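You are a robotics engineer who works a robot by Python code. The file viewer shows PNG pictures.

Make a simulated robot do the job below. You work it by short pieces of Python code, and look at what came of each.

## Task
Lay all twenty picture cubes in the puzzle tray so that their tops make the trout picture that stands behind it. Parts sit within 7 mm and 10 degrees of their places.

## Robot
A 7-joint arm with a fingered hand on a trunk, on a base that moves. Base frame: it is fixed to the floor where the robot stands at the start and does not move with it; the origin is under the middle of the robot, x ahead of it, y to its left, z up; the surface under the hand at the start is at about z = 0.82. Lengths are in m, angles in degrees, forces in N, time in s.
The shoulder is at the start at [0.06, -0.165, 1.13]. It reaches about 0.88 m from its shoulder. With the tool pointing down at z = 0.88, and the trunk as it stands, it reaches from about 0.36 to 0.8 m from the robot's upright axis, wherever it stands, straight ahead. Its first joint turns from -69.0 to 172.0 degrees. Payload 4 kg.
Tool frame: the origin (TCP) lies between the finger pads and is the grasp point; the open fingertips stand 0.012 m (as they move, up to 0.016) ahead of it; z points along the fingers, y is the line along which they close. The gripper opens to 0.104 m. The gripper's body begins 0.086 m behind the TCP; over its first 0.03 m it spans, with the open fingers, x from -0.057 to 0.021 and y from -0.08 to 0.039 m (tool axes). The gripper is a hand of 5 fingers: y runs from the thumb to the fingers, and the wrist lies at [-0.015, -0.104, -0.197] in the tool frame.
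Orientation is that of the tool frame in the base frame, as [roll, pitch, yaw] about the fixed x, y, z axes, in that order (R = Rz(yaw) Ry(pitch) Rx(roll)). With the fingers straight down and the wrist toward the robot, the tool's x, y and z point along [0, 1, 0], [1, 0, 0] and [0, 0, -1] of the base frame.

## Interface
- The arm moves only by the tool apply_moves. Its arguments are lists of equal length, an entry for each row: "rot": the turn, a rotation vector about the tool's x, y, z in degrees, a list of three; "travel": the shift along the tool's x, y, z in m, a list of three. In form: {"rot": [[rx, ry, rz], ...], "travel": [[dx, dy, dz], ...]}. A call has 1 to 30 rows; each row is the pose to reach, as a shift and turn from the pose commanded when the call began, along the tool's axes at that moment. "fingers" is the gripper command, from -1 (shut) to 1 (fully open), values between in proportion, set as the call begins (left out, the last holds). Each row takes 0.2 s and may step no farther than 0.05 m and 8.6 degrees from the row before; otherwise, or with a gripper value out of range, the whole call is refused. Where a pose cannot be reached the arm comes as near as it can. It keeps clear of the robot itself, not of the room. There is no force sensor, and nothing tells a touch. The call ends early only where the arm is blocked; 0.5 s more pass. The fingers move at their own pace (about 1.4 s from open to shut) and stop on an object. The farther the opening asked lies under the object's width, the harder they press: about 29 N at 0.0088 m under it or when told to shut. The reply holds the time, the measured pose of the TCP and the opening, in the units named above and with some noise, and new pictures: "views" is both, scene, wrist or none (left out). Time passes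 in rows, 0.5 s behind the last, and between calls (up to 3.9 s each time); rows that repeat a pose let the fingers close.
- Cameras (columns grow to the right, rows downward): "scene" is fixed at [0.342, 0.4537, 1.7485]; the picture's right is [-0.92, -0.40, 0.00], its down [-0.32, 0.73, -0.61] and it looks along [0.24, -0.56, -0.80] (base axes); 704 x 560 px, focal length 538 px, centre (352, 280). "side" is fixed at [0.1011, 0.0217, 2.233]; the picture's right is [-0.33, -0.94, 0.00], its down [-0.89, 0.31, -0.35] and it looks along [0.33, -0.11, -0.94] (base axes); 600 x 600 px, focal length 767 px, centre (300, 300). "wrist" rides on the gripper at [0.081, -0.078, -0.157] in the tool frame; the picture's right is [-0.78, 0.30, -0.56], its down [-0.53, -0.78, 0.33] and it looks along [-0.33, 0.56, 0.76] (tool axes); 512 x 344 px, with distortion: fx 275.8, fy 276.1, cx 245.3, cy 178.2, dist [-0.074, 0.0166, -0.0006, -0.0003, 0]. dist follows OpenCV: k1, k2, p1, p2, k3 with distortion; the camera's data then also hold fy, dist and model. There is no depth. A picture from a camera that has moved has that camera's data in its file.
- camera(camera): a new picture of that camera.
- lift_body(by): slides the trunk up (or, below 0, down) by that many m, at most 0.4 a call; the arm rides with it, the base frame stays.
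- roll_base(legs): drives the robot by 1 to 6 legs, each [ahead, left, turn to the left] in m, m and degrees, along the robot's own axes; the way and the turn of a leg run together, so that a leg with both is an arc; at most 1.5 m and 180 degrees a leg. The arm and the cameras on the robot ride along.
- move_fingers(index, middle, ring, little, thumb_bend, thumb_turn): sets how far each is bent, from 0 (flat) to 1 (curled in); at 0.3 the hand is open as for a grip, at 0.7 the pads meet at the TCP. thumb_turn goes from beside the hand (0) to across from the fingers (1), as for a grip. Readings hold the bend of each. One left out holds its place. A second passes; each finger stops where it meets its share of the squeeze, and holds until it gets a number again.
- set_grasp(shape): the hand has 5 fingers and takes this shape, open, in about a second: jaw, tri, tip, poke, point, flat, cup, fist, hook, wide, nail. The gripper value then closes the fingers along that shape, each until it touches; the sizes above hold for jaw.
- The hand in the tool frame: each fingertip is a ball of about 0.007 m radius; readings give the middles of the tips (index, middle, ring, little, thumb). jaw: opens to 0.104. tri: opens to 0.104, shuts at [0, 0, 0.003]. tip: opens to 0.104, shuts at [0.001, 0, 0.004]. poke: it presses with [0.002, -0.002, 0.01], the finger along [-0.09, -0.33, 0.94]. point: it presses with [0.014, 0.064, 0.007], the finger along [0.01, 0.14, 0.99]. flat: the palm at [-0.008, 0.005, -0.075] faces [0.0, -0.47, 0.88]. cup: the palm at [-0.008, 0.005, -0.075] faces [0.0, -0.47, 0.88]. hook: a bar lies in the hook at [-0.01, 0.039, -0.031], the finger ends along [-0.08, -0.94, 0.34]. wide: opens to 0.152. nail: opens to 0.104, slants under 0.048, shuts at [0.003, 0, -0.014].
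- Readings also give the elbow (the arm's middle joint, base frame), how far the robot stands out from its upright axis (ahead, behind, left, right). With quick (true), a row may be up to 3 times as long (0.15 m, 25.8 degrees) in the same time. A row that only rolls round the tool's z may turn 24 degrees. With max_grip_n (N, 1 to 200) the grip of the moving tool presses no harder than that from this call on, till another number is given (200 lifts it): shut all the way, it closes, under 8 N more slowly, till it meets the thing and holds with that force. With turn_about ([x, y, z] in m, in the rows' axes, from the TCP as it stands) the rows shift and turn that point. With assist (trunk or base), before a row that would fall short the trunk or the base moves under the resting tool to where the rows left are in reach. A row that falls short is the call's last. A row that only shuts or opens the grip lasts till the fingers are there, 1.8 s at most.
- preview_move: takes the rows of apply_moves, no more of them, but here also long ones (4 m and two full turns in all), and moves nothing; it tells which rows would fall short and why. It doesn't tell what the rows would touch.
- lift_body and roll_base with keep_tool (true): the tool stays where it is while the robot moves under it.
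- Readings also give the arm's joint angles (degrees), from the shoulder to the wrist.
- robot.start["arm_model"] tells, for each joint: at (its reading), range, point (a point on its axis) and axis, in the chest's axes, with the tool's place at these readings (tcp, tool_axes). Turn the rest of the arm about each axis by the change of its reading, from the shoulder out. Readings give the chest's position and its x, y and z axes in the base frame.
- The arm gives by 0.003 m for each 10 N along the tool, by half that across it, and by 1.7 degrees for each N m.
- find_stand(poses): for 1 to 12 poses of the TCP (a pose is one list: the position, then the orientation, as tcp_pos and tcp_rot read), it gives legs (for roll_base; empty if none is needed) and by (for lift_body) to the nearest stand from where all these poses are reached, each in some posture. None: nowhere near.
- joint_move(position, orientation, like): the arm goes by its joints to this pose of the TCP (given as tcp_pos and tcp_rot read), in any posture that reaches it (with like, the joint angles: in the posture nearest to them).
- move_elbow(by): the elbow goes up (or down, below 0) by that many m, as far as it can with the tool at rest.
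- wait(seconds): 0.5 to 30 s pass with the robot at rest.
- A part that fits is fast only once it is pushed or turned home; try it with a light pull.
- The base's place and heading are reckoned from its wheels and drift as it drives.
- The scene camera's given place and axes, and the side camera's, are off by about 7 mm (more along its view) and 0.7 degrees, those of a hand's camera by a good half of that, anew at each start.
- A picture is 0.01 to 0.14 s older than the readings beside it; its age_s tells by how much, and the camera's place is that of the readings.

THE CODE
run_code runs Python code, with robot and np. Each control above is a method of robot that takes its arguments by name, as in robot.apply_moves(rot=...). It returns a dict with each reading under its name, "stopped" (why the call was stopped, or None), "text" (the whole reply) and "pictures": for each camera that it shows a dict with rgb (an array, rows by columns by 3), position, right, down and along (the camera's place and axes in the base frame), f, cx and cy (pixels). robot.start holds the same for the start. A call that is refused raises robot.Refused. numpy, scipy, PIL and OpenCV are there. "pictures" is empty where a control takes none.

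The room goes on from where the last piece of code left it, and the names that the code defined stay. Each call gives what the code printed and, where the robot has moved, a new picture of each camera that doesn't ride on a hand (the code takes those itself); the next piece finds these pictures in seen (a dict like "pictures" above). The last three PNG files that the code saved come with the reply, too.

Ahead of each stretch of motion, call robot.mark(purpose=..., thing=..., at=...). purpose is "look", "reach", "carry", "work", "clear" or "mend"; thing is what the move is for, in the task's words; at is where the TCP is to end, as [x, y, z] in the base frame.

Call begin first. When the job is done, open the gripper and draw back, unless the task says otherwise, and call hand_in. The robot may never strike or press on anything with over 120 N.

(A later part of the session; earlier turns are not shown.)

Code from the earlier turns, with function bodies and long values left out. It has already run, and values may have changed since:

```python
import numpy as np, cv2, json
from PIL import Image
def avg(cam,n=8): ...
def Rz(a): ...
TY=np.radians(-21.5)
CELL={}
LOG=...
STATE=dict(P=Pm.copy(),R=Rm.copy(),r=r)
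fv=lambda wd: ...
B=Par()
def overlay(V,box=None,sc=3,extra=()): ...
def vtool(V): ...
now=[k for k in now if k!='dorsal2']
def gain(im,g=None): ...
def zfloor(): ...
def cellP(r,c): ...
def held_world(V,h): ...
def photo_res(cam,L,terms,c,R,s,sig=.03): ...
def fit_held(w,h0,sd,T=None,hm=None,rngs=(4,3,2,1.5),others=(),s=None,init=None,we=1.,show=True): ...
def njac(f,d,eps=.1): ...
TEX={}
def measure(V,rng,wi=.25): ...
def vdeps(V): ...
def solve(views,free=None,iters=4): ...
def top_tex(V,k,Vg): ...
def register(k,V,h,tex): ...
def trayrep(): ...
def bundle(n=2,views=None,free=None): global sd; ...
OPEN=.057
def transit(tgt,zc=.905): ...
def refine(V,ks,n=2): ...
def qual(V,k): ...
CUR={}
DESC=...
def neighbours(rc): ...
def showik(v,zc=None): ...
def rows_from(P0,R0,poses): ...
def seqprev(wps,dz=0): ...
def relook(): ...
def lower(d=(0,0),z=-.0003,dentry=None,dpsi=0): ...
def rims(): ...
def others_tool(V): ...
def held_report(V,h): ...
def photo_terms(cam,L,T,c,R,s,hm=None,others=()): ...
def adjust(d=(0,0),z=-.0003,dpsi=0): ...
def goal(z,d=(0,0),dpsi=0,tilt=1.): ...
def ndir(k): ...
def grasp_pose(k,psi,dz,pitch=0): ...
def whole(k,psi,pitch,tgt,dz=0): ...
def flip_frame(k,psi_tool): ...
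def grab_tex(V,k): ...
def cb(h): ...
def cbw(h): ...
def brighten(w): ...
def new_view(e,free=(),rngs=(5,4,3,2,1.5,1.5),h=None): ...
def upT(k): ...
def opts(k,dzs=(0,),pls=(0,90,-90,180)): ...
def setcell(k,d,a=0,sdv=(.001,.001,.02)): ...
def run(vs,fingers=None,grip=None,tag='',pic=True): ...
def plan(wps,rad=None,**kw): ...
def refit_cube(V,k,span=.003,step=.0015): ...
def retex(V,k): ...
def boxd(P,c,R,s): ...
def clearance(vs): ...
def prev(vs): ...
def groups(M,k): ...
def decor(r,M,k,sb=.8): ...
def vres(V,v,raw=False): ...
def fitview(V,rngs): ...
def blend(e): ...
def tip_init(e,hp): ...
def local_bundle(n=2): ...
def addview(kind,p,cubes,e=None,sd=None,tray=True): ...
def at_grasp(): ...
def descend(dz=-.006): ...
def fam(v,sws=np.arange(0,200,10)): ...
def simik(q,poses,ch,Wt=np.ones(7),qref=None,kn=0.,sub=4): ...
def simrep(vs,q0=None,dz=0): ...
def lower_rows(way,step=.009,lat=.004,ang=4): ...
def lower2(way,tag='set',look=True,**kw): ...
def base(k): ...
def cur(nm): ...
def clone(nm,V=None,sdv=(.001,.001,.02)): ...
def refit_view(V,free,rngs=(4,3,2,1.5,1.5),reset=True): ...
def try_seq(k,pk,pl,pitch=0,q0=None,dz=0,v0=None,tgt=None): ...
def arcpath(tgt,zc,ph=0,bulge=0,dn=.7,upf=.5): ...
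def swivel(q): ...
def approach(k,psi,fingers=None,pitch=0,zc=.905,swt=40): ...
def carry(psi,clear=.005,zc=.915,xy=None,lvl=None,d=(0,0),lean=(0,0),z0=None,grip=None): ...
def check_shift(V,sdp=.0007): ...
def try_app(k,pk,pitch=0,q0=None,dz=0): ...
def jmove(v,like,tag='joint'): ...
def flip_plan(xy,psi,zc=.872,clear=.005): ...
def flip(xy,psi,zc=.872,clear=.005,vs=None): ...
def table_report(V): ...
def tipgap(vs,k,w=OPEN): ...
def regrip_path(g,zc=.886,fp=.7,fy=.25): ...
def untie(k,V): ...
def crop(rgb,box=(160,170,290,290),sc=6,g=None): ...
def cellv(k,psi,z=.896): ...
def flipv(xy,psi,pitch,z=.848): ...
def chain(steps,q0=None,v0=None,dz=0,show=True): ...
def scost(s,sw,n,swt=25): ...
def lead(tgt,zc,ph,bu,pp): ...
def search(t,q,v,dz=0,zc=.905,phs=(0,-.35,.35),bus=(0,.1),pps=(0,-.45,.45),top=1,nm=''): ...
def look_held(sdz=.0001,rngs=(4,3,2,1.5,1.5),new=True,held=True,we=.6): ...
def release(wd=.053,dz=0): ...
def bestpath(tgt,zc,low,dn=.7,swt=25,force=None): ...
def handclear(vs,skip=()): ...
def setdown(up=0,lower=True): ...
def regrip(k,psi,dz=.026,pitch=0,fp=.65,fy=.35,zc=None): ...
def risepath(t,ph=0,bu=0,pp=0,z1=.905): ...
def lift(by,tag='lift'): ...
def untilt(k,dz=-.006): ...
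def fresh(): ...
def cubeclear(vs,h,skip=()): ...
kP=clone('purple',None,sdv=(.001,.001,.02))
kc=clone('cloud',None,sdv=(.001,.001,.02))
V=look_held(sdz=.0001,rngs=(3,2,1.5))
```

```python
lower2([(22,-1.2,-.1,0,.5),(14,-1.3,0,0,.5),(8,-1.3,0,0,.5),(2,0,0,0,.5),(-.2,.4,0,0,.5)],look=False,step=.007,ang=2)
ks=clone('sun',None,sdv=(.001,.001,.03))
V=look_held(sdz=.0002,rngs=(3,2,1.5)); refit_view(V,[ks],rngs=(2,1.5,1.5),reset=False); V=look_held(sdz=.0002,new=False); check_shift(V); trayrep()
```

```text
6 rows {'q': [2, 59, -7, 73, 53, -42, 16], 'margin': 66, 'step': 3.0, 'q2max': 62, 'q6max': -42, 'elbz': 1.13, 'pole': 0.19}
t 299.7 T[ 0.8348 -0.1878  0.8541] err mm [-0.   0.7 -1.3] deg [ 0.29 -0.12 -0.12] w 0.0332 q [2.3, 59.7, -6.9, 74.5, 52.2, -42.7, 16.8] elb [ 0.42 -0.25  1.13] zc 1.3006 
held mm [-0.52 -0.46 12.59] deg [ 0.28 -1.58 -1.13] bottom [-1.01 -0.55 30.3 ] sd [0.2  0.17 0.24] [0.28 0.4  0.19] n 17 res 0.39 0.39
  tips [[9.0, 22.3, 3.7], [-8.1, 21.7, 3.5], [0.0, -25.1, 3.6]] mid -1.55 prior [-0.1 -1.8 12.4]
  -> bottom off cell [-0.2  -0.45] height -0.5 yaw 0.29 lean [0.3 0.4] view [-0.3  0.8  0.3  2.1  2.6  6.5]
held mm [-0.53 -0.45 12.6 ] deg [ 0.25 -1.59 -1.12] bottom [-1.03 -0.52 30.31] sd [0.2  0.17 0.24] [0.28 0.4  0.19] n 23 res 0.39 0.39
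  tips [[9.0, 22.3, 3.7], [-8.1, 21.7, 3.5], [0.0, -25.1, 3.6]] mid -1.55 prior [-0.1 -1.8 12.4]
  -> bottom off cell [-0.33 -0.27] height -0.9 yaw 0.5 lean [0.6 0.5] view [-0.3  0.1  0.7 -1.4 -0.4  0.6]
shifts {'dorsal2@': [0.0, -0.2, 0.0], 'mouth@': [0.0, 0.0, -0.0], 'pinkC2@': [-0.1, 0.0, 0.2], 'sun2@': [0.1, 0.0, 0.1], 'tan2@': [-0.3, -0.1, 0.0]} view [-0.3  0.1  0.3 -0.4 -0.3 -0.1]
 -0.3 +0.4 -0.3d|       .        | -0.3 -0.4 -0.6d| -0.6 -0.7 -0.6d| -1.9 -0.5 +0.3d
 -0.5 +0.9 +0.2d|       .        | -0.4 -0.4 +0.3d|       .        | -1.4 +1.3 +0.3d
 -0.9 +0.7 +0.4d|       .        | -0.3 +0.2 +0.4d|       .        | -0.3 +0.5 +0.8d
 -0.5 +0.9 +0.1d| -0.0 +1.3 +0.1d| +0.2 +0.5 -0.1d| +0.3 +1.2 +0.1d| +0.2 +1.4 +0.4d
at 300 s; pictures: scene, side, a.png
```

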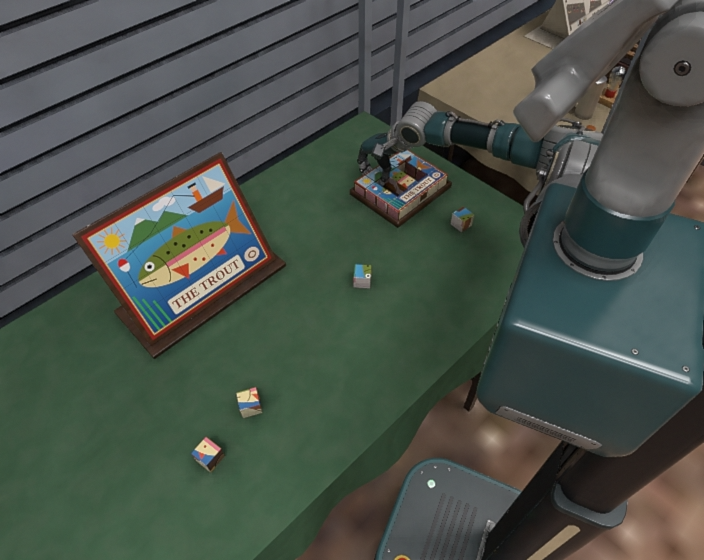

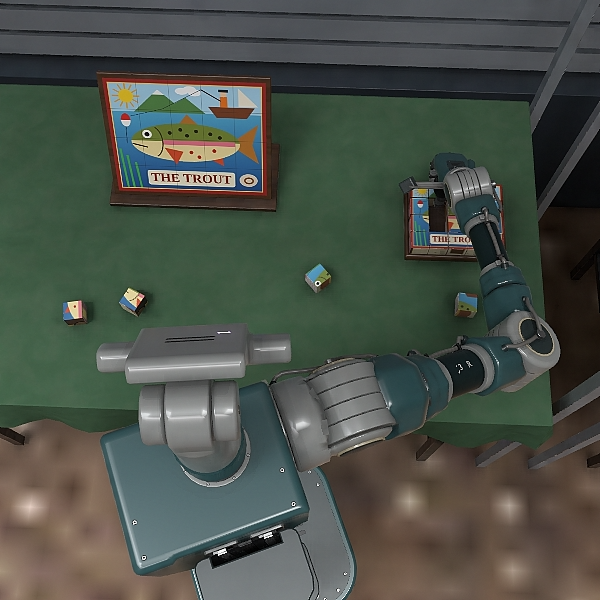

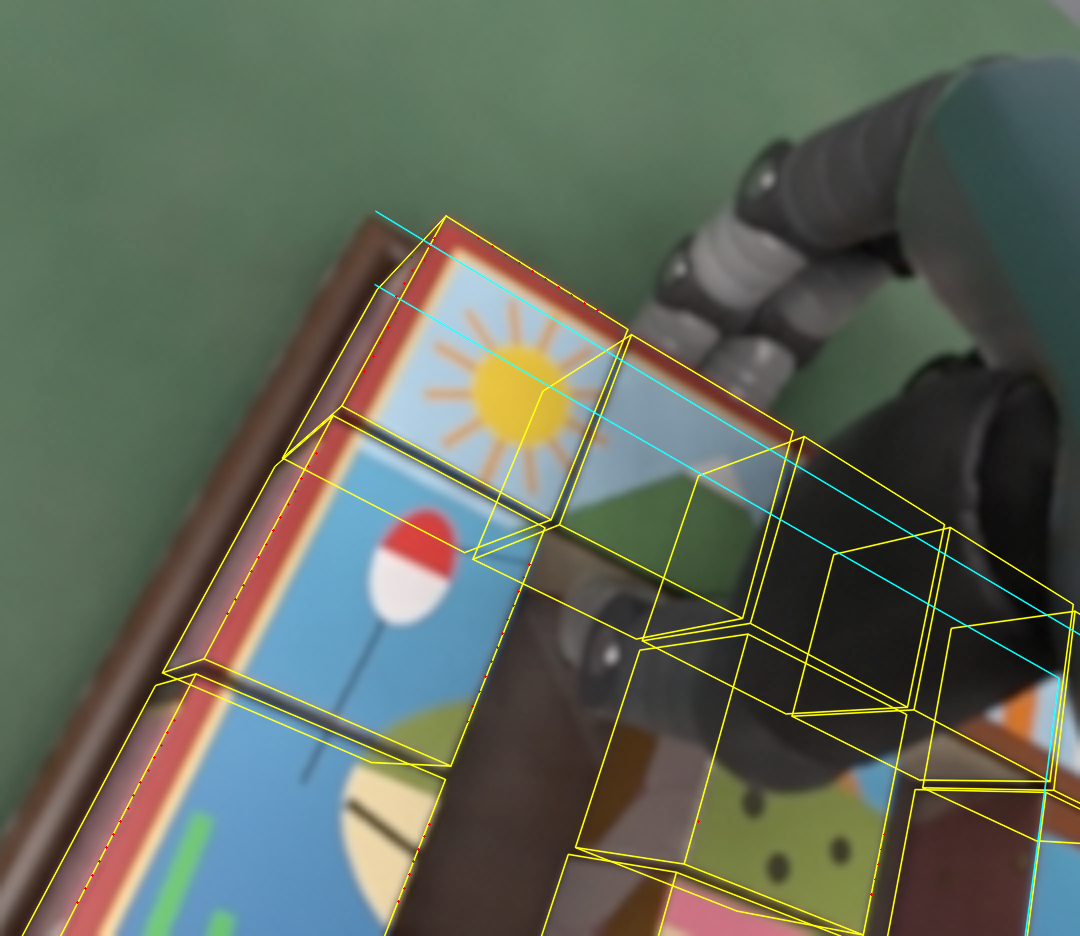

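```python
V=release(.051)
q0,v0=STATE['r']['joint angles'],STATE['v']
def seq(items,q,v,dz=0):
    for k,pk,pl in items:
        q,v=search(grasp_pose(k,pk,.032),q,v,dz,nm=f'{k} {pk}',bus=(0,.08)); q,v=search(cellv(k,pl,.9),q,v,dz,nm=f'   > {pl}',bus=(0,.08))
    print()
seq([('back',-5,0),('eye',41,0),('gill',63,90),('belly',9,90)],q0,v0)
seq([('eye',41,0),('back',-95,-90),('gill',-116,-90),('belly',9,90)],q0,v0)
seq([('back',-95,-90),('eye',-49,-90),('gill',63,90),('belly',189,-90)],q0,v0)
seq([('gill',63,90),('back',-5,0),('belly',-81,0),('eye',41,0)],q0,v0)
```

```text
t 301.4 T[ 0.8345 -0.1893  0.8557] err mm [-0.4 -0.8  0.3] deg [ 0.29 -0.12 -0.12] w 0.0503 q [2.3, 59.7, -6.9, 74.4, 52.3, -42.6, 16.6] elb [ 0.42 -0.25  1.13] zc 1.3006 
held mm [-0.66 -0.5  14.17] deg [-0.62 -1.09 -0.88] bottom [-0.99 -0.3  31.88] sd [0.23 0.26 0.39] [0.32 0.35 0.17] n 24 res 0.18 0.35
  tips [[7.7, 32.2, 4.1], [-8.7, 33.8, 4.1], [-0.6, -32.3, 2.7]] mid 0.35 prior [-0.1 -1.8 12.4]
  -> bottom off cell [-0.   -0.85] height -2.5 yaw 0.29 lean [-0.3 -0.1] view [-0.1  0.4  0.6 -0.7 -0.9  1.2]
 -0.3 +0.4 -0.3d| -1.4 +0.4 +0.4d| -0.3 -0.4 -0.6d| -0.6 -0.7 -0.6d| -1.9 -0.5 +0.3d
 -0.5 +0.9 +0.2d|       .        | -0.4 -0.4 +0.3d|       .        | -1.4 +1.3 +0.3d
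 -0.9 +0.7 +0.4d|       .        | -0.3 +0.2 +0.4d|       .        | -0.3 +0.5 +0.8d
 -0.5 +0.9 +0.1d| -0.0 +1.3 +0.1d| +0.2 +0.5 -0.1d| +0.3 +1.2 +0.1d| +0.2 +1.4 +0.4d
back -5 32.4 0 0.08 0 9 {'q': [-56, 41, 36, 108, 41, -38, 23], 'margin': 6, 'step': 18.6, 'q2max': 69, 'q6max': -38, 'elbz': 1.14, 'pole': 0.15} 86
   > 0 24.7 0 0 0 8 {'q': [-12, 69, -7, 71, 70, -30, 8], 'margin': 6, 'step': 12.8, 'q2max': 76, 'q6max': -30, 'elbz': 1.16, 'pole': 0.14} 94
eye 41 18.5 -0.35 0 0 12 {'q': [-16, 60, -16, 116, 38, -41, 19], 'margin': 22, 'step': 12.3, 'q2max': 79, 'q6max': -28, 'elbz': 1.13, 'pole': 0.14} 81
   > 0 14.3 -0.35 0 0 11 {'q': [-9, 63, -5, 82, 50, -38, 25], 'margin': 21, 'step': 6.9, 'q2max': 70, 'q6max': -38, 'elbz': 1.15, 'pole': 0.16} 83
gill 63 5.4 0 0 0 18 {'q': [25, 16, -53, 99, 21, -64, 14], 'margin': 25, 'step': 6.6, 'q2max': 70, 'q6max': -39, 'elbz': 1.01, 'pole': 0.16} 36
   > 90 14.8 0 0.08 0 17 {'q': [25, 60, -25, 42, 106, -82, -109], 'margin': 32, 'step': 10.4, 'q2max': 68, 'q6max': -56, 'elbz': 1.01, 'pole': 0.2} 77
belly 9 12.8 0.35 0.08 0 21 {'q': [27, -14, -57, 73, -20, -87, 71], 'margin': 8, 'step': 13.4, 'q2max': 70, 'q6max': -50, 'elbz': 1.01, 'pole': 0.18} 17
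   > 90 24.8 -0.35 0.08 0 23 {'q': [41, 57, -33, 14, 102, -90, -127], 'margin': 9, 'step': 15.0, 'q2max': 75, 'q6max': -46, 'elbz': 1.01, 'pole': 0.17} 74

eye 41 11.5 0 0 0 10 {'q': [-17, 58, -13, 116, 38, -42, 16], 'margin': 22, 'step': 8.7, 'q2max': 68, 'q6max': -42, 'elbz': 1.12, 'pole': 0.16} 78
   > 0 12.5 0 0 0 10 {'q': [-10, 62, -3, 82, 50, -39, 24], 'margin': 23, 'step': 6.8, 'q2max': 69, 'q6max': -39, 'elbz': 1.14, 'pole': 0.16} 82
back -95 15.6 0 0 0 15 {'q': [-24, 38, 19, 107, 8, -105, 109], 'margin': 4, 'step': 10.8, 'q2max': 68, 'q6max': -41, 'elbz': 1.05, 'pole': 0.16} 57
   > -90 11.4 0 0 0 8 {'q': [18, 45, -3, 64, 7, -90, 96], 'margin': 4, 'step': 9.3, 'q2max': 49, 'q6max': -90, 'elbz': 1.06, 'pole': 0.22} 50
gill -116 66.8 0.35 0 0 19 {'q': [50, -23, -35, 25, 11, -115, 172], 'margin': 0, 'step': 35.5, 'q2max': 58, 'q6max': -94, 'elbz': 1.06, 'pole': 0.25} 15
   > -90 69.5 -0.35 0.08 0 18 {'q': [57, 68, -92, 80, 53, -82, 137], 'margin': 0, 'step': 26.8, 'q2max': 72, 'q6max': -82, 'elbz': 1.14, 'pole': 0.22} 110
belly 9 17.1 0 0 0 20 {'q': [64, -9, -106, 73, 31, -83, 110], 'margin': 10, 'step': 7.2, 'q2max': 72, 'q6max': -83, 'elbz': 1.15, 'pole': 0.22} 84
   > 90 113.6 0.35 0 0 22 {'q': [53, 59, -103, 14, 163, -84, -132], 'margin': 1, 'step': 40.9, 'q2max': 89, 'q6max': -16, 'elbz': 1.16, 'pole': 0.15} 134

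back -95 15.9 -0.35 0 0 15 {'q': [-25, 40, 18, 107, 9, -104, 111], 'margin': 5, 'step': 11.7, 'q2max': 64, 'q6max': -44, 'elbz': 1.06, 'pole': 0.18} 60
   > -90 12.1 0 0 0 8 {'q': [18, 46, -5, 64, 8, -90, 97], 'margin': 4, 'step': 9.6, 'q2max': 50, 'q6max': -90, 'elbz': 1.07, 'pole': 0.22} 52
eye -49 18.3 0 0 0 11 {'q': [3, 36, -29, 115, -3, -107, 101], 'margin': 0, 'step': 10.3, 'q2max': 49, 'q6max': -94, 'elbz': 1.02, 'pole': 0.24} 46
   > -90 17.9 0.35 0 0 11 {'q': [20, 41, -9, 70, 6, -98, 102], 'margin': 1, 'step': 8.5, 'q2max': 47, 'q6max': -98, 'elbz': 1.03, 'pole': 0.25} 48
gill 63 6.6 0 0 0 22 {'q': [31, 21, -62, 99, 24, -61, 22], 'margin': 10, 'step': 8.7, 'q2max': 45, 'q6max': -61, 'elbz': 1.03, 'pole': 0.26} 47
   > 90 19.4 0 0.08 0 17 {'q': [29, 63, -40, 42, 117, -78, -110], 'margin': 36, 'step': 11.9, 'q2max': 72, 'q6max': -48, 'elbz': 1.03, 'pole': 0.19} 89
belly 189 61.3 0 0 0 20 {'q': [64, -22, -88, 16, 101, -90, -129], 'margin': 1, 'step': 30.0, 'q2max': 71, 'q6max': -76, 'elbz': 1.11, 'pole': 0.2} 74
   > -90 35.8 -0.35 0.08 0 30 {'q': [12, 30, 21, 74, -14, -93, 82], 'margin': 1, 'step': 18.3, 'q2max': 33, 'q6max': -71, 'elbz': 0.99, 'pole': 0.31} 26

gill 63 5.4 0 0 0 18 {'q': [24, 16, -52, 99, 21, -64, 13], 'margin': 28, 'step': 7.6, 'q2max': 65, 'q6max': -44, 'elbz': 1.0, 'pole': 0.18} 35
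   > 90 14.2 0 0 0 17 {'q': [25, 60, -25, 42, 106, -82, -109], 'margin': 30, 'step': 11.8, 'q2max': 72, 'q6max': -51, 'elbz': 1.01, 'pole': 0.17} 77
back -5 69.1 0 0.08 0 15 {'q': [-57, 42, 36, 108, 41, -37, 24], 'margin': 0, 'step': 27.6, 'q2max': 85, 'q6max': -31, 'elbz': 1.15, 'pole': 0.13} 88
   > 0 29.3 0.35 0 0 8 {'q': [-11, 70, -8, 71, 71, -29, 9], 'margin': 5, 'step': 13.7, 'q2max': 77, 'q6max': -29, 'elbz': 1.17, 'pole': 0.14} 95
belly -81 143.3 -0.35 0.08 0 23 {'q': [63, -23, -92, 39, 61, -110, 169], 'margin': 0, 'step': 66.9, 'q2max': 78, 'q6max': -29, 'elbz': 1.0, 'pole': 0.15} 73
   > 0 83.9 0 0.08 0 21 {'q': [71, 87, -121, 79, 55, -7, 53], 'margin': 0, 'step': 21.6, 'q2max': 95, 'q6max': -7, 'elbz': 1.16, 'pole': 0.14} 133
eye 41 44.0 0 0 0 11 {'q': [71, 76, -121, 116, 8, -26, 76], 'margin': 22, 'step': 13.9, 'q2max': 97, 'q6max': -11, 'elbz': 1.26, 'pole': 0.14} 120
   > 0 50.4 -0.35 0 0 11 {'q': [75, 80, -122, 82, 40, -15, 72], 'margin': 21, 'step': 18.3, 'q2max': 89, 'q6max': -15, 'elbz': 1.27, 'pole': 0.15} 128
at 301 s; pictures: scene, side, a.png
```

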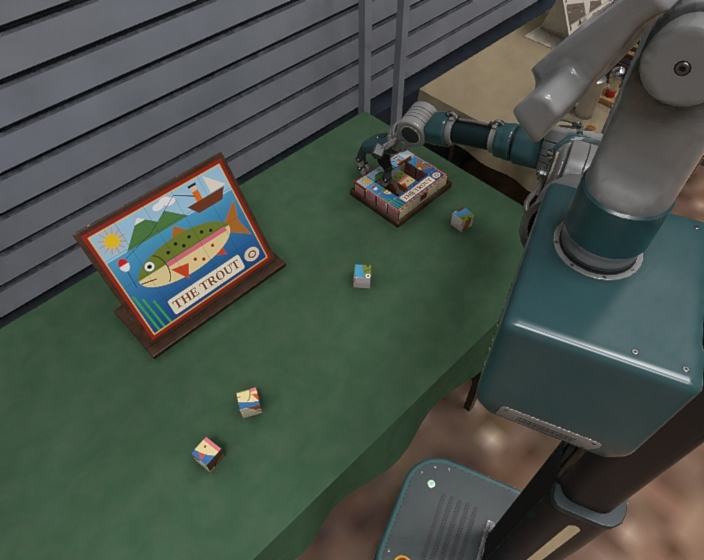

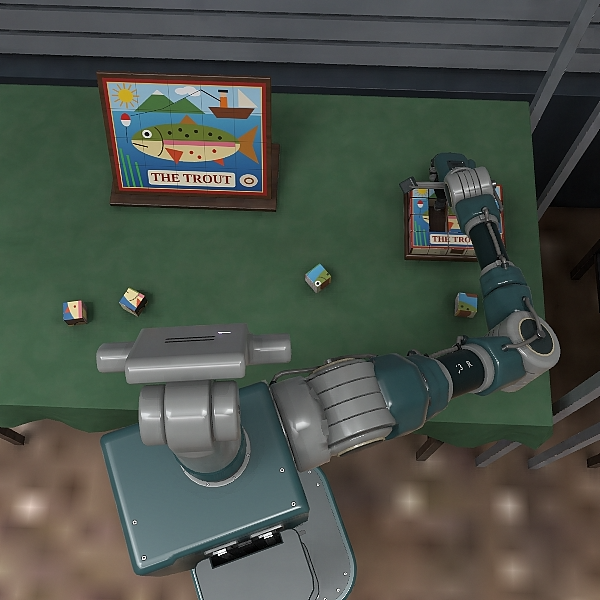

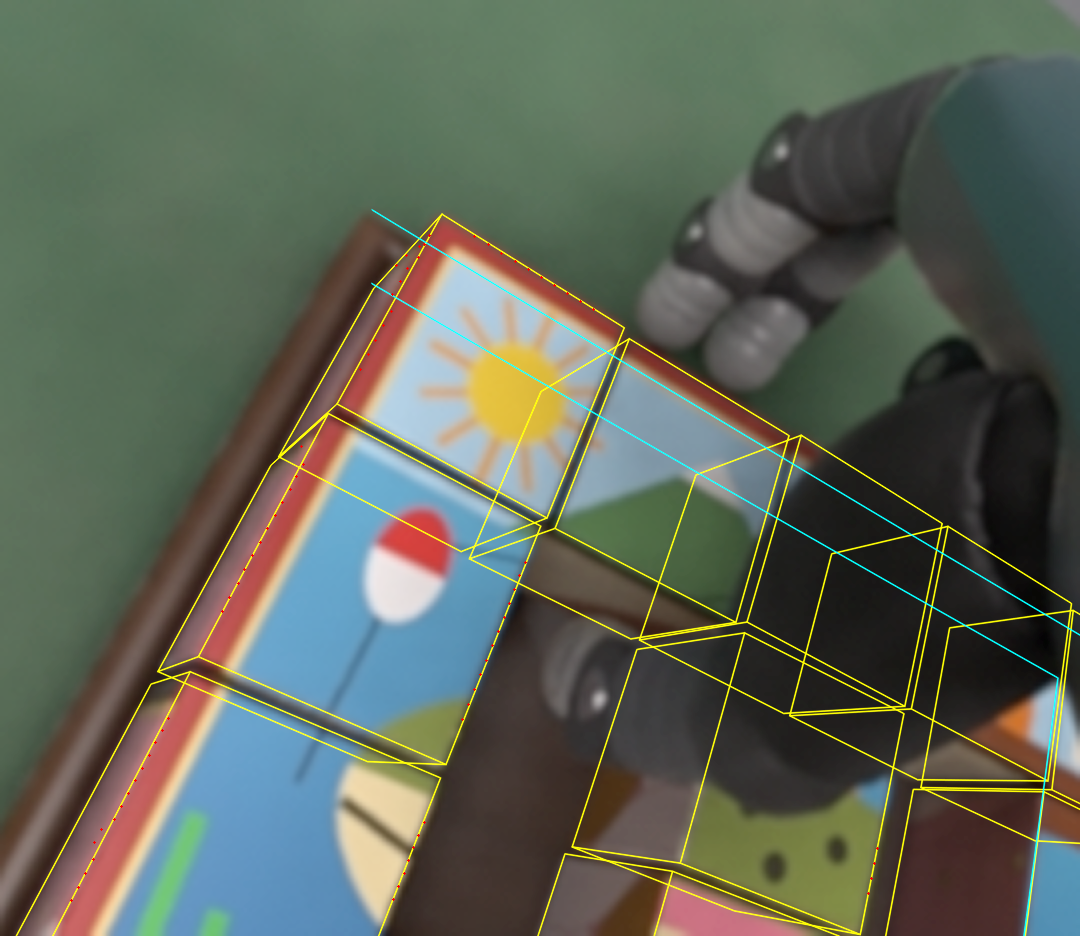

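```python
V=approach('eye',41,fingers=fv(OPEN),swt=30)
descend(-.001)
Image.fromarray(gain(overlay(CUR['Vg'],(110,130,330,310),5))).save('b.png')
```

```text
clearance {'picture': 0.143, 'foot': 0.123, 'pole': 0.296, 'cubes': 0.034}
path (0, 0, 0) 9 rows {'q': [-17, 58, -13, 116, 39, -42, 16], 'margin': 22, 'step': 8.7, 'q2max': 68, 'q6max': -42, 'elbz': 1.12, 'pole': 0.16} swivel 78 every row is in reach
t 303.8 T[0.642  0.0469 0.8851] err mm [-1.1  1.  -1.4] deg [-0.2   0.1  -0.06] w 0.0551 q [-17.0, 62.4, -10.1, 121.3, 40.5, -46.1, 19.5] elb [ 0.37 -0.27  1.14] zc 1.3013 
cube moved by [0.  0.1 0.2] quality (50, 0.24) view [-0.6  0.1  0.1 -0.1 -0.6 -0.1]
t 304.8 T[0.6445 0.0459 0.8544] err mm [0.2 1.7 0.2] deg [-0.2   0.1   0.07] w 0.0551 q [-16.0, 59.3, -13.2, 116.9, 38.6, -43.2, 17.0] elb [ 0.36 -0.27  1.12] zc 1.3013 
in tool [ 0.9 -0.1 17.9] [ 0.1 -0.  -1.2] (57, 0.17) {'+z': 661, '+y': 536, '-x': 455}
at 305 s; pictures: scene, side, a.png, b.png
```

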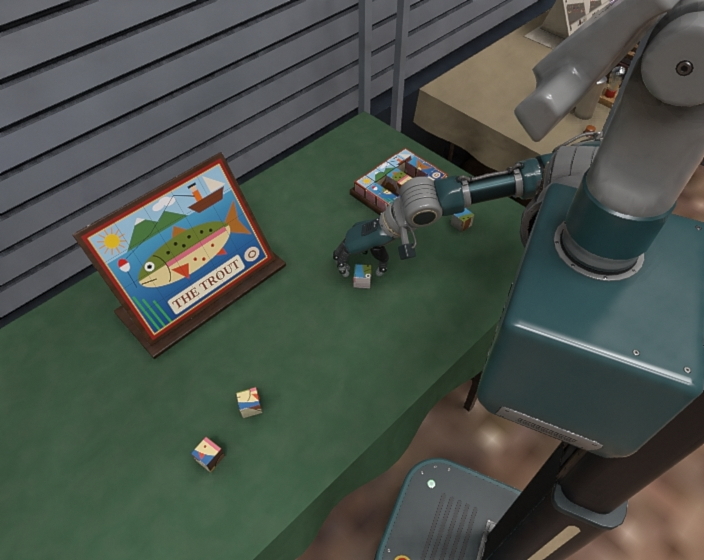

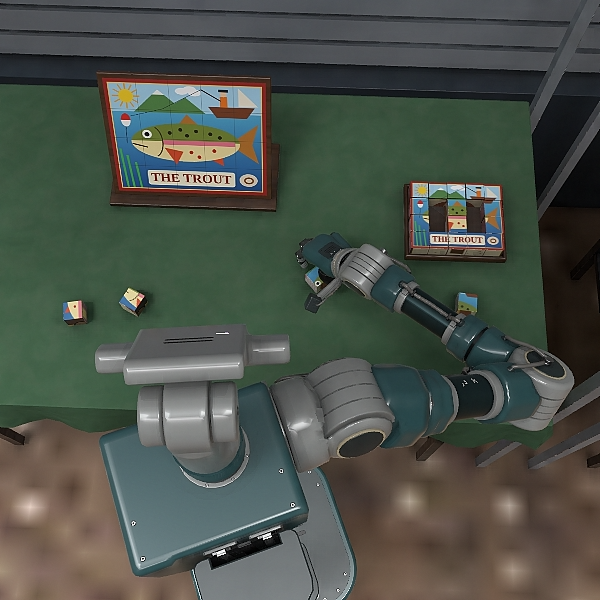

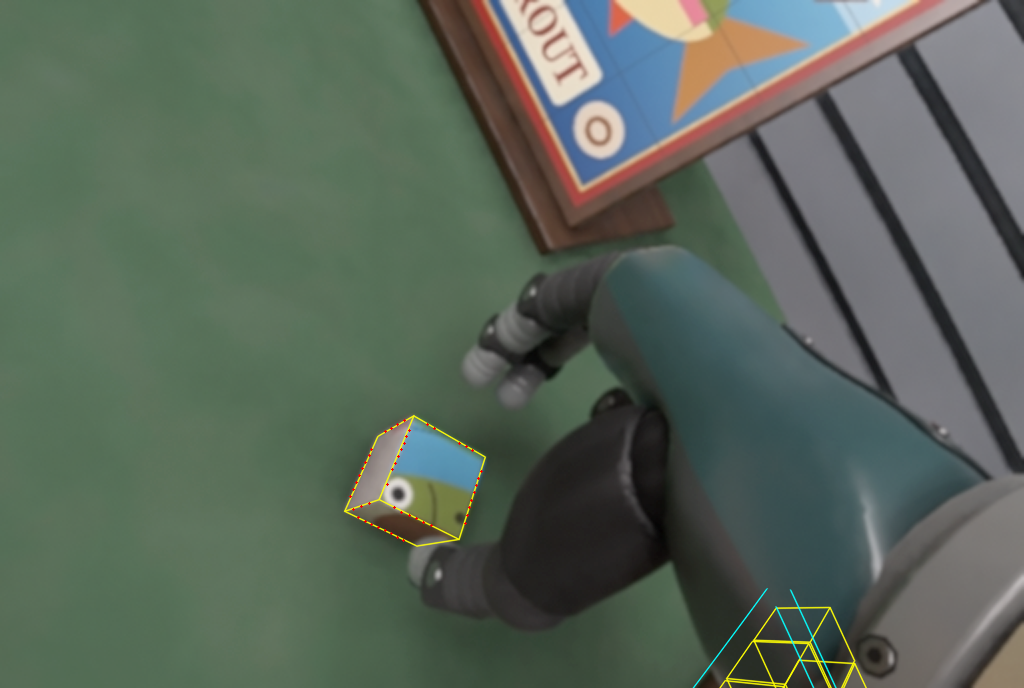

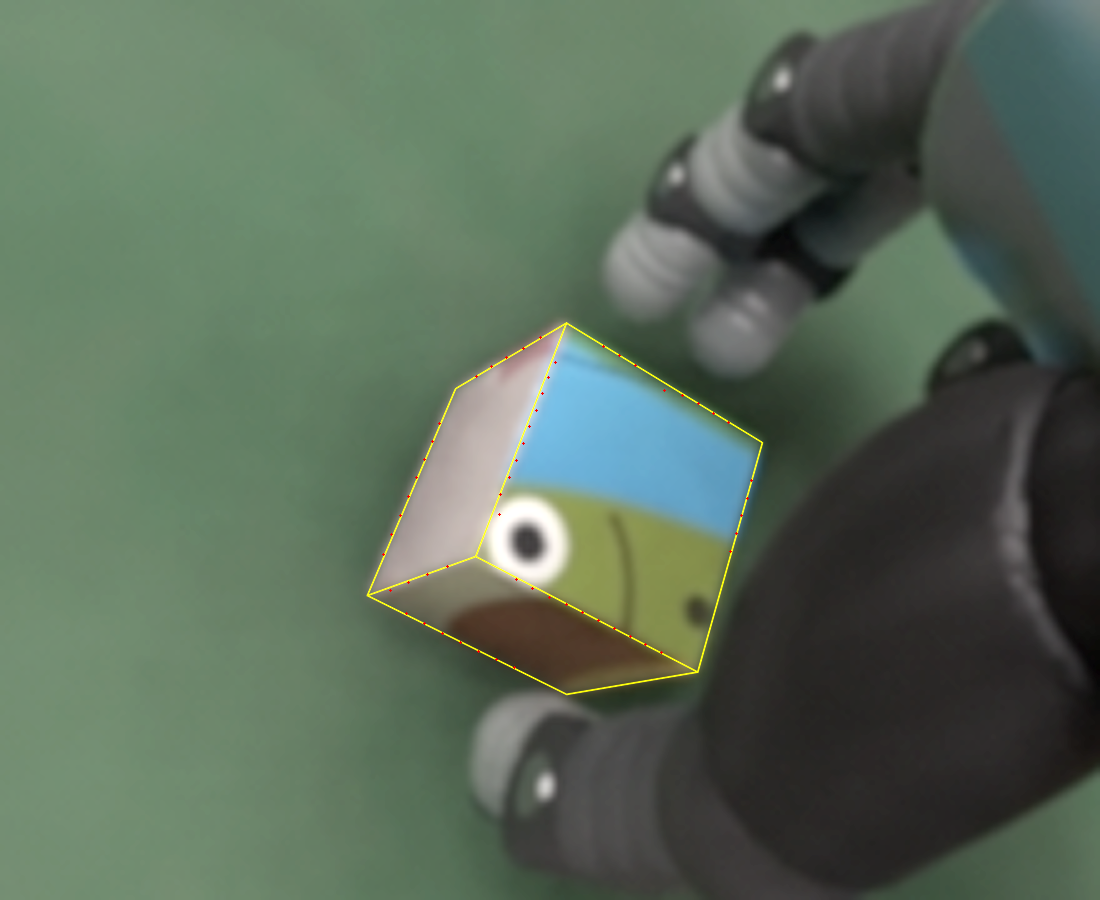

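```python
v=STATE['v']-[0,0,.0017,0,0,0]; run([v],tag='at eye'); at_grasp()
km=clone('mount',None,sdv=(.001,.001,.02))
assert CUR['h0'][2]<.0171
V=carry(0,d=(-1.5,1.2),zc=.915); refit_view(V,[km],rngs=(2,1.5,1.5),reset=False); check_shift(V); V=look_held(new=False); trayrep(); Image.fromarray(gain(overlay(V,sc=2))).save('b.png')
```

```text
t 305.3 T[0.6442 0.0428 0.8544] err mm [-0.  -1.4  1.9] deg [-0.2   0.1   0.07] w 0.0551 q [-16.2, 59.3, -13.2, 116.7, 38.5, -42.9, 17.0] elb [ 0.36 -0.26  1.12] zc 1.3013 
in tool [ 0.8  0.4 16.8] [ 0.2 -0.1 -1.1] (58, 0.21) {'+z': 658, '+y': 536, '-x': 478}
clearance {'picture': 0.155, 'foot': 0.135, 'pole': 0.273, 'cubes': 0.039}
path (0, 0, 0) 9 rows {'q': [-11, 64, -3, 83, 49, -40, 26], 'margin': 22, 'step': 6.4, 'q2max': 70, 'q6max': -40, 'elbz': 1.14, 'pole': 0.15} swivel 84 every row is in reach
t 308.6 T[ 0.7953 -0.1877  0.9003] err mm [-0.6  0.7  1.4] deg [-0.1   0.2   0.04] w 0.0314 q [-16.0, 68.1, 4.0, 89.5, 50.9, -43.4, 29.1] elb [ 0.39 -0.28  1.18] zc 1.3011 
held mm [ 0.89 -0.07 16.81] deg [-0.14 -0.79 -0.84] bottom [ 6.400e-01 -2.000e-02  3.453e+01] sd [0.1  0.09 0.09] [0.22 0.2  0.13] n 45 res 0.53 0.28
  tips [[9.2, 22.9, 4.5], [-8.7, 24.1, 3.5], [0.6, -23.8, 3.3]] mid -0.15 prior [ 0.8 -0.4 16.8]
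  -> bottom off cell [-1.42  1.51] height 39.1 yaw 0.09 lean [-0.1  0.7] view [-0.7 -0.7  1.  -1.7 -0.8 -1. ]
shifts {'THE2@': [-0.2, -0.1, -0.1], 'reed@': [-0.2, -0.0, -0.1], 'TR@': [-0.3, -0.0, 0.5], 'pinkA2@': [-0.2, -0.2, 0.1], 'mouth@': [0.0, 0.1, 0.0], 'pinkC2@': [0.1, -0.0, -0.1], 'sun2@': [0.3, -0.1, 0.0], 'tan2@': [-0.1, -0.1, 1.2], 'mount2@': [0.2, -0.1, 0.0]} view [-0.5 -0.3  0.3  0.3 -0.8  0.6]
held mm [ 0.89 -0.07 16.81] deg [-0.14 -0.79 -0.84] bottom [ 6.400e-01 -2.000e-02  3.453e+01] sd [0.1  0.09 0.09] [0.22 0.2  0.13] n 45 res 0.53 0.28
  tips [[9.2, 22.9, 4.5], [-8.7, 24.1, 3.5], [0.6, -23.8, 3.3]] mid -0.15 prior [ 0.8 -0.4 16.8]
  -> bottom off cell [-1.42  1.52] height 39.1 yaw 0.09 lean [-0.1  0.7] view [-0.7 -0.8  1.  -1.8 -0.8 -1. ]
 -0.3 +0.4 -0.3d| -1.4 +0.8 +0.7d| -0.3 -0.4 -0.6d| -0.6 -0.7 -0.6d| -1.9 -0.5 +0.3d
 -0.5 +0.9 +0.2d|       .        | -0.4 -0.4 +0.3d|       .        | -1.4 +1.3 +0.3d
 -0.9 +0.7 +0.4d|       .        | -0.3 +0.2 +0.4d|       .        | -0.3 +0.5 +0.8d
 -0.5 +0.9 +0.1d| -0.0 +1.3 +0.1d| +0.2 +0.5 -0.1d| +0.3 +1.2 +0.1d| +0.2 +1.4 +0.4d
at 309 s; pictures: scene, side, a.png, b.png
```

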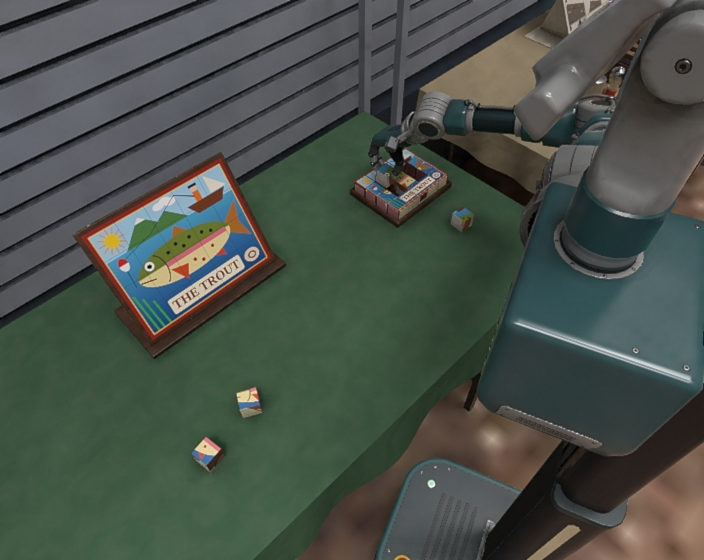

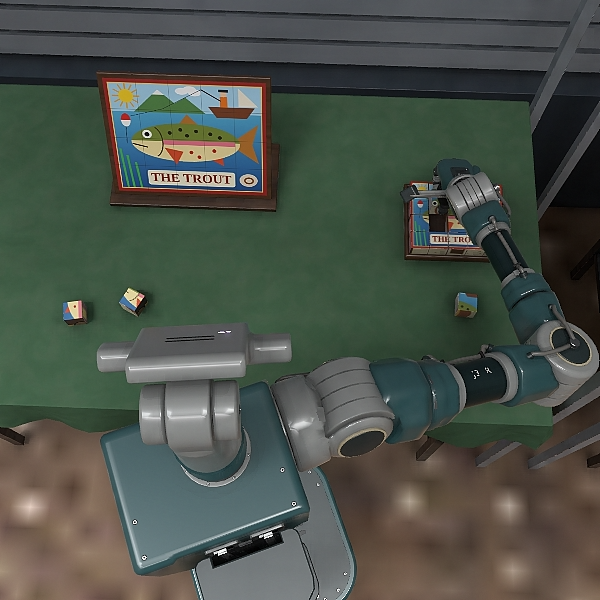

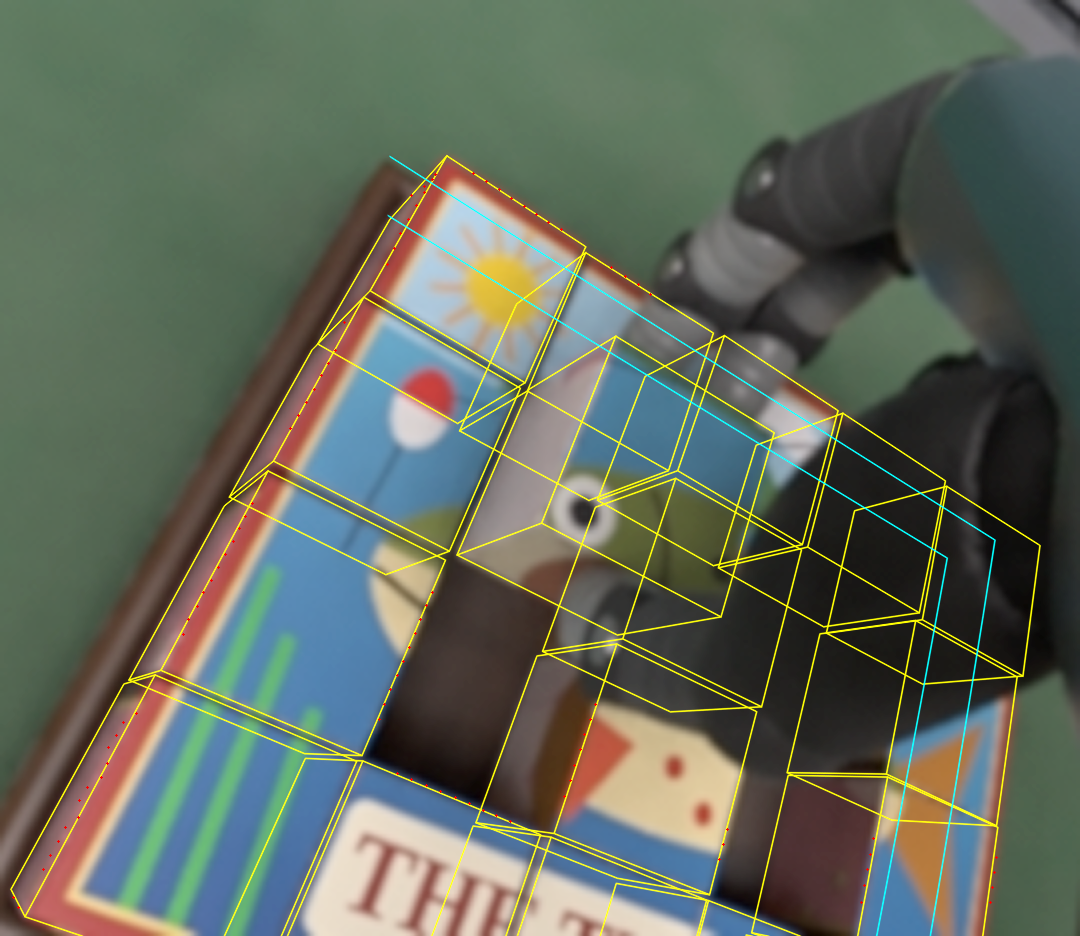

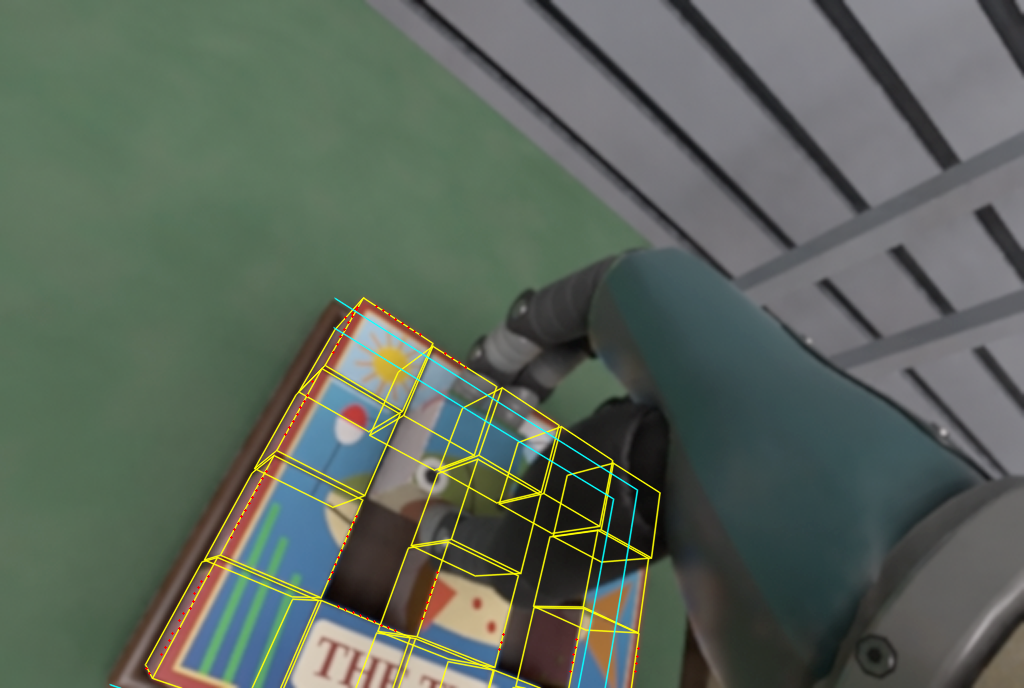

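```python
lower2([(36.5,-2.5,0.1),(31,-2.5,0),(22,-.5,.1),(15,1.1,.2),(13.2,1.2,.2)],look=False,step=.006,lat=.002)
km=clone('mount',None,sdv=(.001,.001,.02))
V=look_held(sdz=.0002,rngs=(3,2,1.5)); refit_view(V,[km],rngs=(2,1.5,1.5),reset=False); V=look_held(sdz=.0002,new=False); check_shift(V); trayrep()
Pv,Rv=vtool(V); ft=np.array(LOG[-1]['r']['fingertips'])[[0,1,4]]; print('tips over tops mm',(((Pv+ft@Rv.T)[:,2]-.007-zfloor()-.0354)*1000).round(1))
```

```text
8 rows {'q': [-12, 65, -1, 84, 52, -41, 25], 'margin': 50, 'step': 1.7, 'q2max': 68, 'q6max': -41, 'elbz': 1.16, 'pole': 0.16}
t 310.4 T[ 0.7992 -0.189   0.8745] err mm [0.6 1.  1.6] deg [ 0.06 -0.26 -0.05] w 0.0315 q [-11.3, 65.2, -0.4, 85.2, 50.7, -41.7, 26.2] elb [ 0.39 -0.28  1.16] zc 1.3012 
held mm [ 0.72 -0.14 16.83] deg [-0.24 -1.02 -0.75] bottom [ 0.4  -0.07 34.55] sd [0.16 0.12 0.16] [0.23 0.29 0.14] n 28 res 0.86 0.32
  tips [[9.2, 22.9, 4.5], [-8.3, 23.3, 3.8], [0.6, -23.8, 3.3]] mid -0.35 prior [ 0.8 -0.5 16.8]
  -> bottom off cell [ 0.83 -0.57] height 14.0 yaw -0.01 lean [0.2 0.6] view [ 0.1  0.1  0.7 -2.8 -1.3 -0.1]
held mm [ 0.74 -0.14 16.83] deg [-0.25 -0.97 -0.76] bottom [ 0.44 -0.06 34.55] sd [0.16 0.12 0.16] [0.23 0.29 0.14] n 28 res 0.86 0.32
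  tips [[9.2, 22.9, 4.5], [-8.3, 23.3, 3.8], [0.6, -23.8, 3.3]] mid -0.35 prior [ 0.8 -0.5 16.8]
  -> bottom off cell [ 0.85 -0.52] height 14.0 yaw 0.02 lean [0.1 0.5] view [ 0.   0.1  0.7 -2.6 -1.2 -0.2]
shifts {'THE2@': [-0.2, 0.0, -0.2], 'pinkB3@': [-0.1, -0.0, 0.0], 'reed@': [0.0, 0.1, -0.1], 'TR@': [-0.3, -0.0, 0.2], 'pinkA2@': [-0.4, -0.5, 0.1], 'mouth@': [0.1, 0.2, -0.2], 'pinkC2@': [0.0, 0.1, 0.1], 'sun2@': [0.3, 0.0, -0.1], 'tan2@': [0.1, -0.0, 0.5], 'mount3@': [0.5, 0.4, 1.9]} view [ 0.1  0.3  0.1 -1.3 -0.7  0.6]
 -0.3 +0.4 -0.3d| +0.1 +2.0 +4.1d| -0.3 -0.4 -0.6d| -0.6 -0.7 -0.6d| -1.9 -0.5 +0.3d
 -0.5 +0.9 +0.2d|       .        | -0.4 -0.4 +0.3d|       .        | -1.4 +1.3 +0.3d
 -0.9 +0.7 +0.4d|       .        | -0.3 +0.2 +0.4d|       .        | -0.3 +0.5 +0.8d
 -0.5 +0.9 +0.1d| -0.0 +1.3 +0.1d| +0.2 +0.5 -0.1d| +0.3 +1.2 +0.1d| +0.2 +1.4 +0.4d
tips over tops mm [1.5 2.1 3. ]
at 310 s; pictures: scene, side, a.png
```

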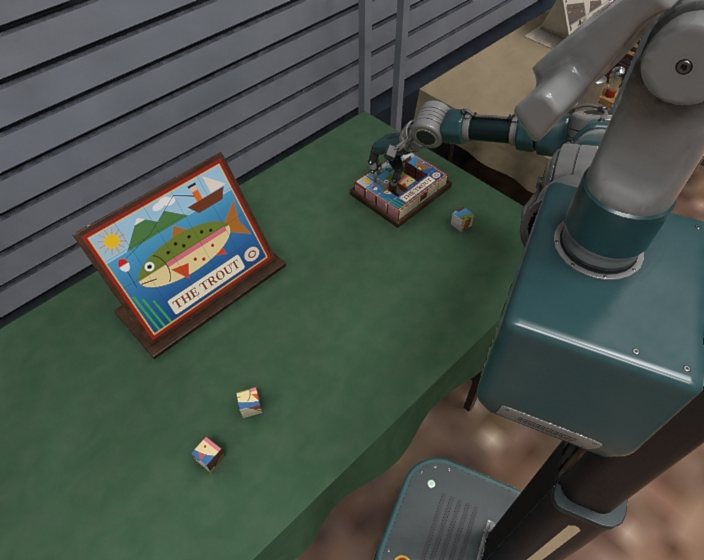

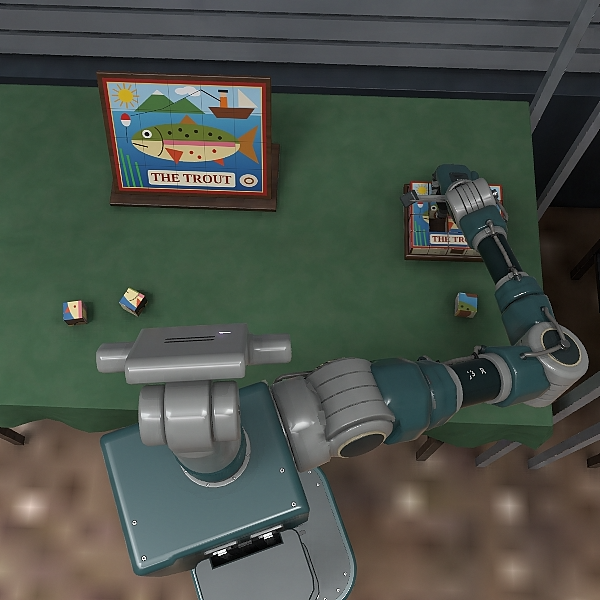

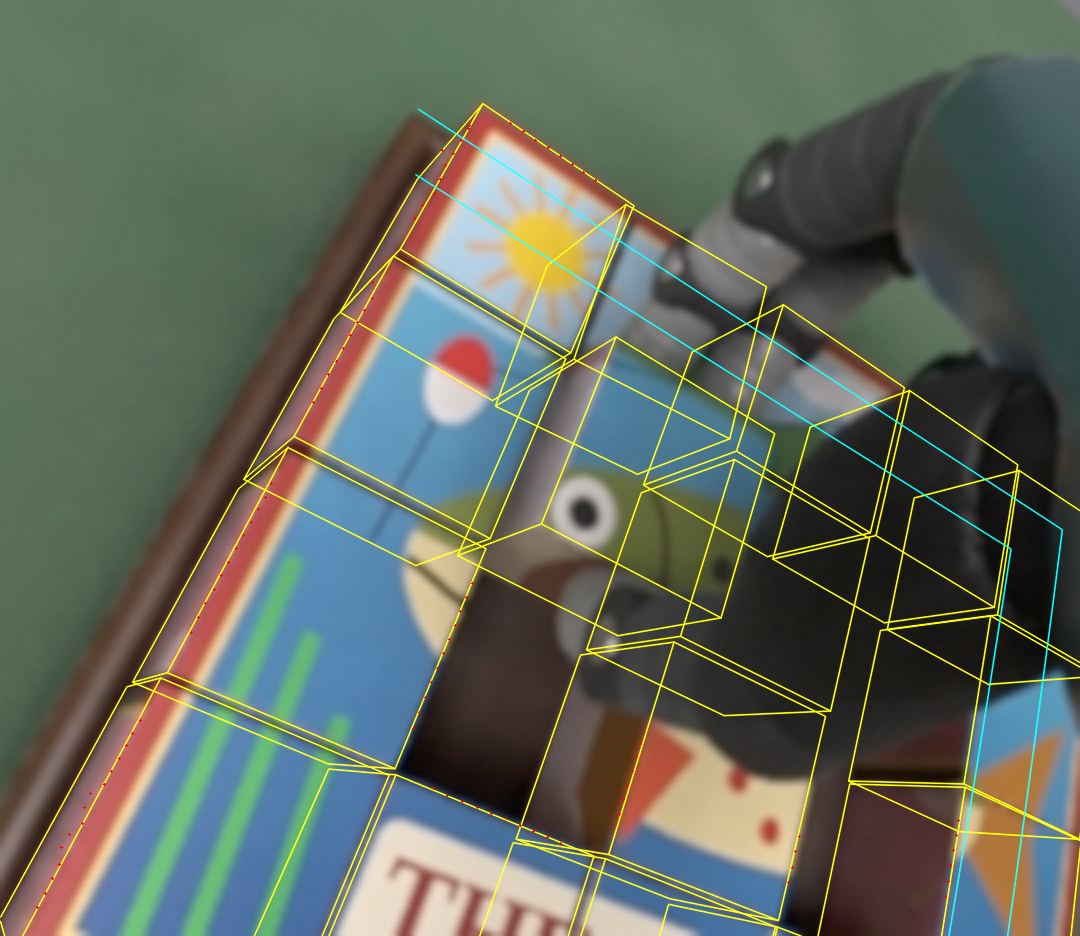

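```python
def setc(k,da,db,yaw=None,sdv=(.001,.001,.02)):
    q=B.v['c:'+k]; q[:2]=cellP(*CELL[base(k)])+Rz(B.v['tray'][2])[:2,:2]@np.array([da,db])/1000
    if yaw is not None: t=B.v['tray'][2]; q[2]=t+np.pi/2*np.round((q[2]-t)/(np.pi/2))+np.radians(yaw)
    B.pri['c:'+k]=(q.copy(),np.array(sdv))
setc(km,-.2,-.5,.3); TEX.pop(km,None); measure(V,1.5)
def slip(wd=.044):
    k=CUR['k']; V0=CUR['V']; h=CUR['h'].copy(); v=STATE['v'].copy()
    robot.mark(purpose='clear',thing='picture cube '+DESC[base(k)],at=[round(float(v[0]),4),round(float(v[1]),4),0.905])
    run([v],fingers=fv(wd),tag='open '+k)
    b,ps=held_world(V0,h); B.add('c:'+k+'@',[b[0],b[1],np.radians(ps)+TY],sd=[.002,.002,.04]); TEX[k+'@']=CUR['top']; 
    V=new_view(LOG[-1],rngs=(3,2,1.5)); now.append(k+'@'); V['cubes'].append(k+'@')
    for g_ in(2,2,1.5): measure(V,g_); solve([V],free=['c:'+k+'@'])
    trayrep(); w=avg('wrist',8)[0]; box=(100,110,320,330)
    Image.fromarray(np.hstack([gain(overlay(V,box,4)),crop(w['rgb'],box,4)])).save('a.png'); return V
V=slip()
```

```text
t 311.9 T[ 0.7987 -0.189   0.8743] err mm [0.1 1.  1.4] deg [ 0.06 -0.26 -0.15] w 0.046 q [-11.6, 65.3, -0.3, 85.3, 50.6, -41.6, 26.3] elb [ 0.39 -0.28  1.16] zc 1.3023 
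 -0.3 +0.4 -0.3d| -0.2 -0.5 +0.3d| -0.3 -0.4 -0.6d| -0.6 -0.7 -0.6d| -1.9 -0.5 +0.3d
 -0.5 +0.9 +0.2d| -0.9 +1.0 +3.3d| -0.4 -0.4 +0.3d|       .        | -1.4 +1.3 +0.3d
 -0.9 +0.7 +0.4d|       .        | -0.3 +0.2 +0.4d|       .        | -0.3 +0.5 +0.8d
 -0.5 +0.9 +0.1d| -0.0 +1.3 +0.1d| +0.2 +0.5 -0.1d| +0.3 +1.2 +0.1d| +0.2 +1.4 +0.4d
at 312 s; pictures: scene, side, a.png
```

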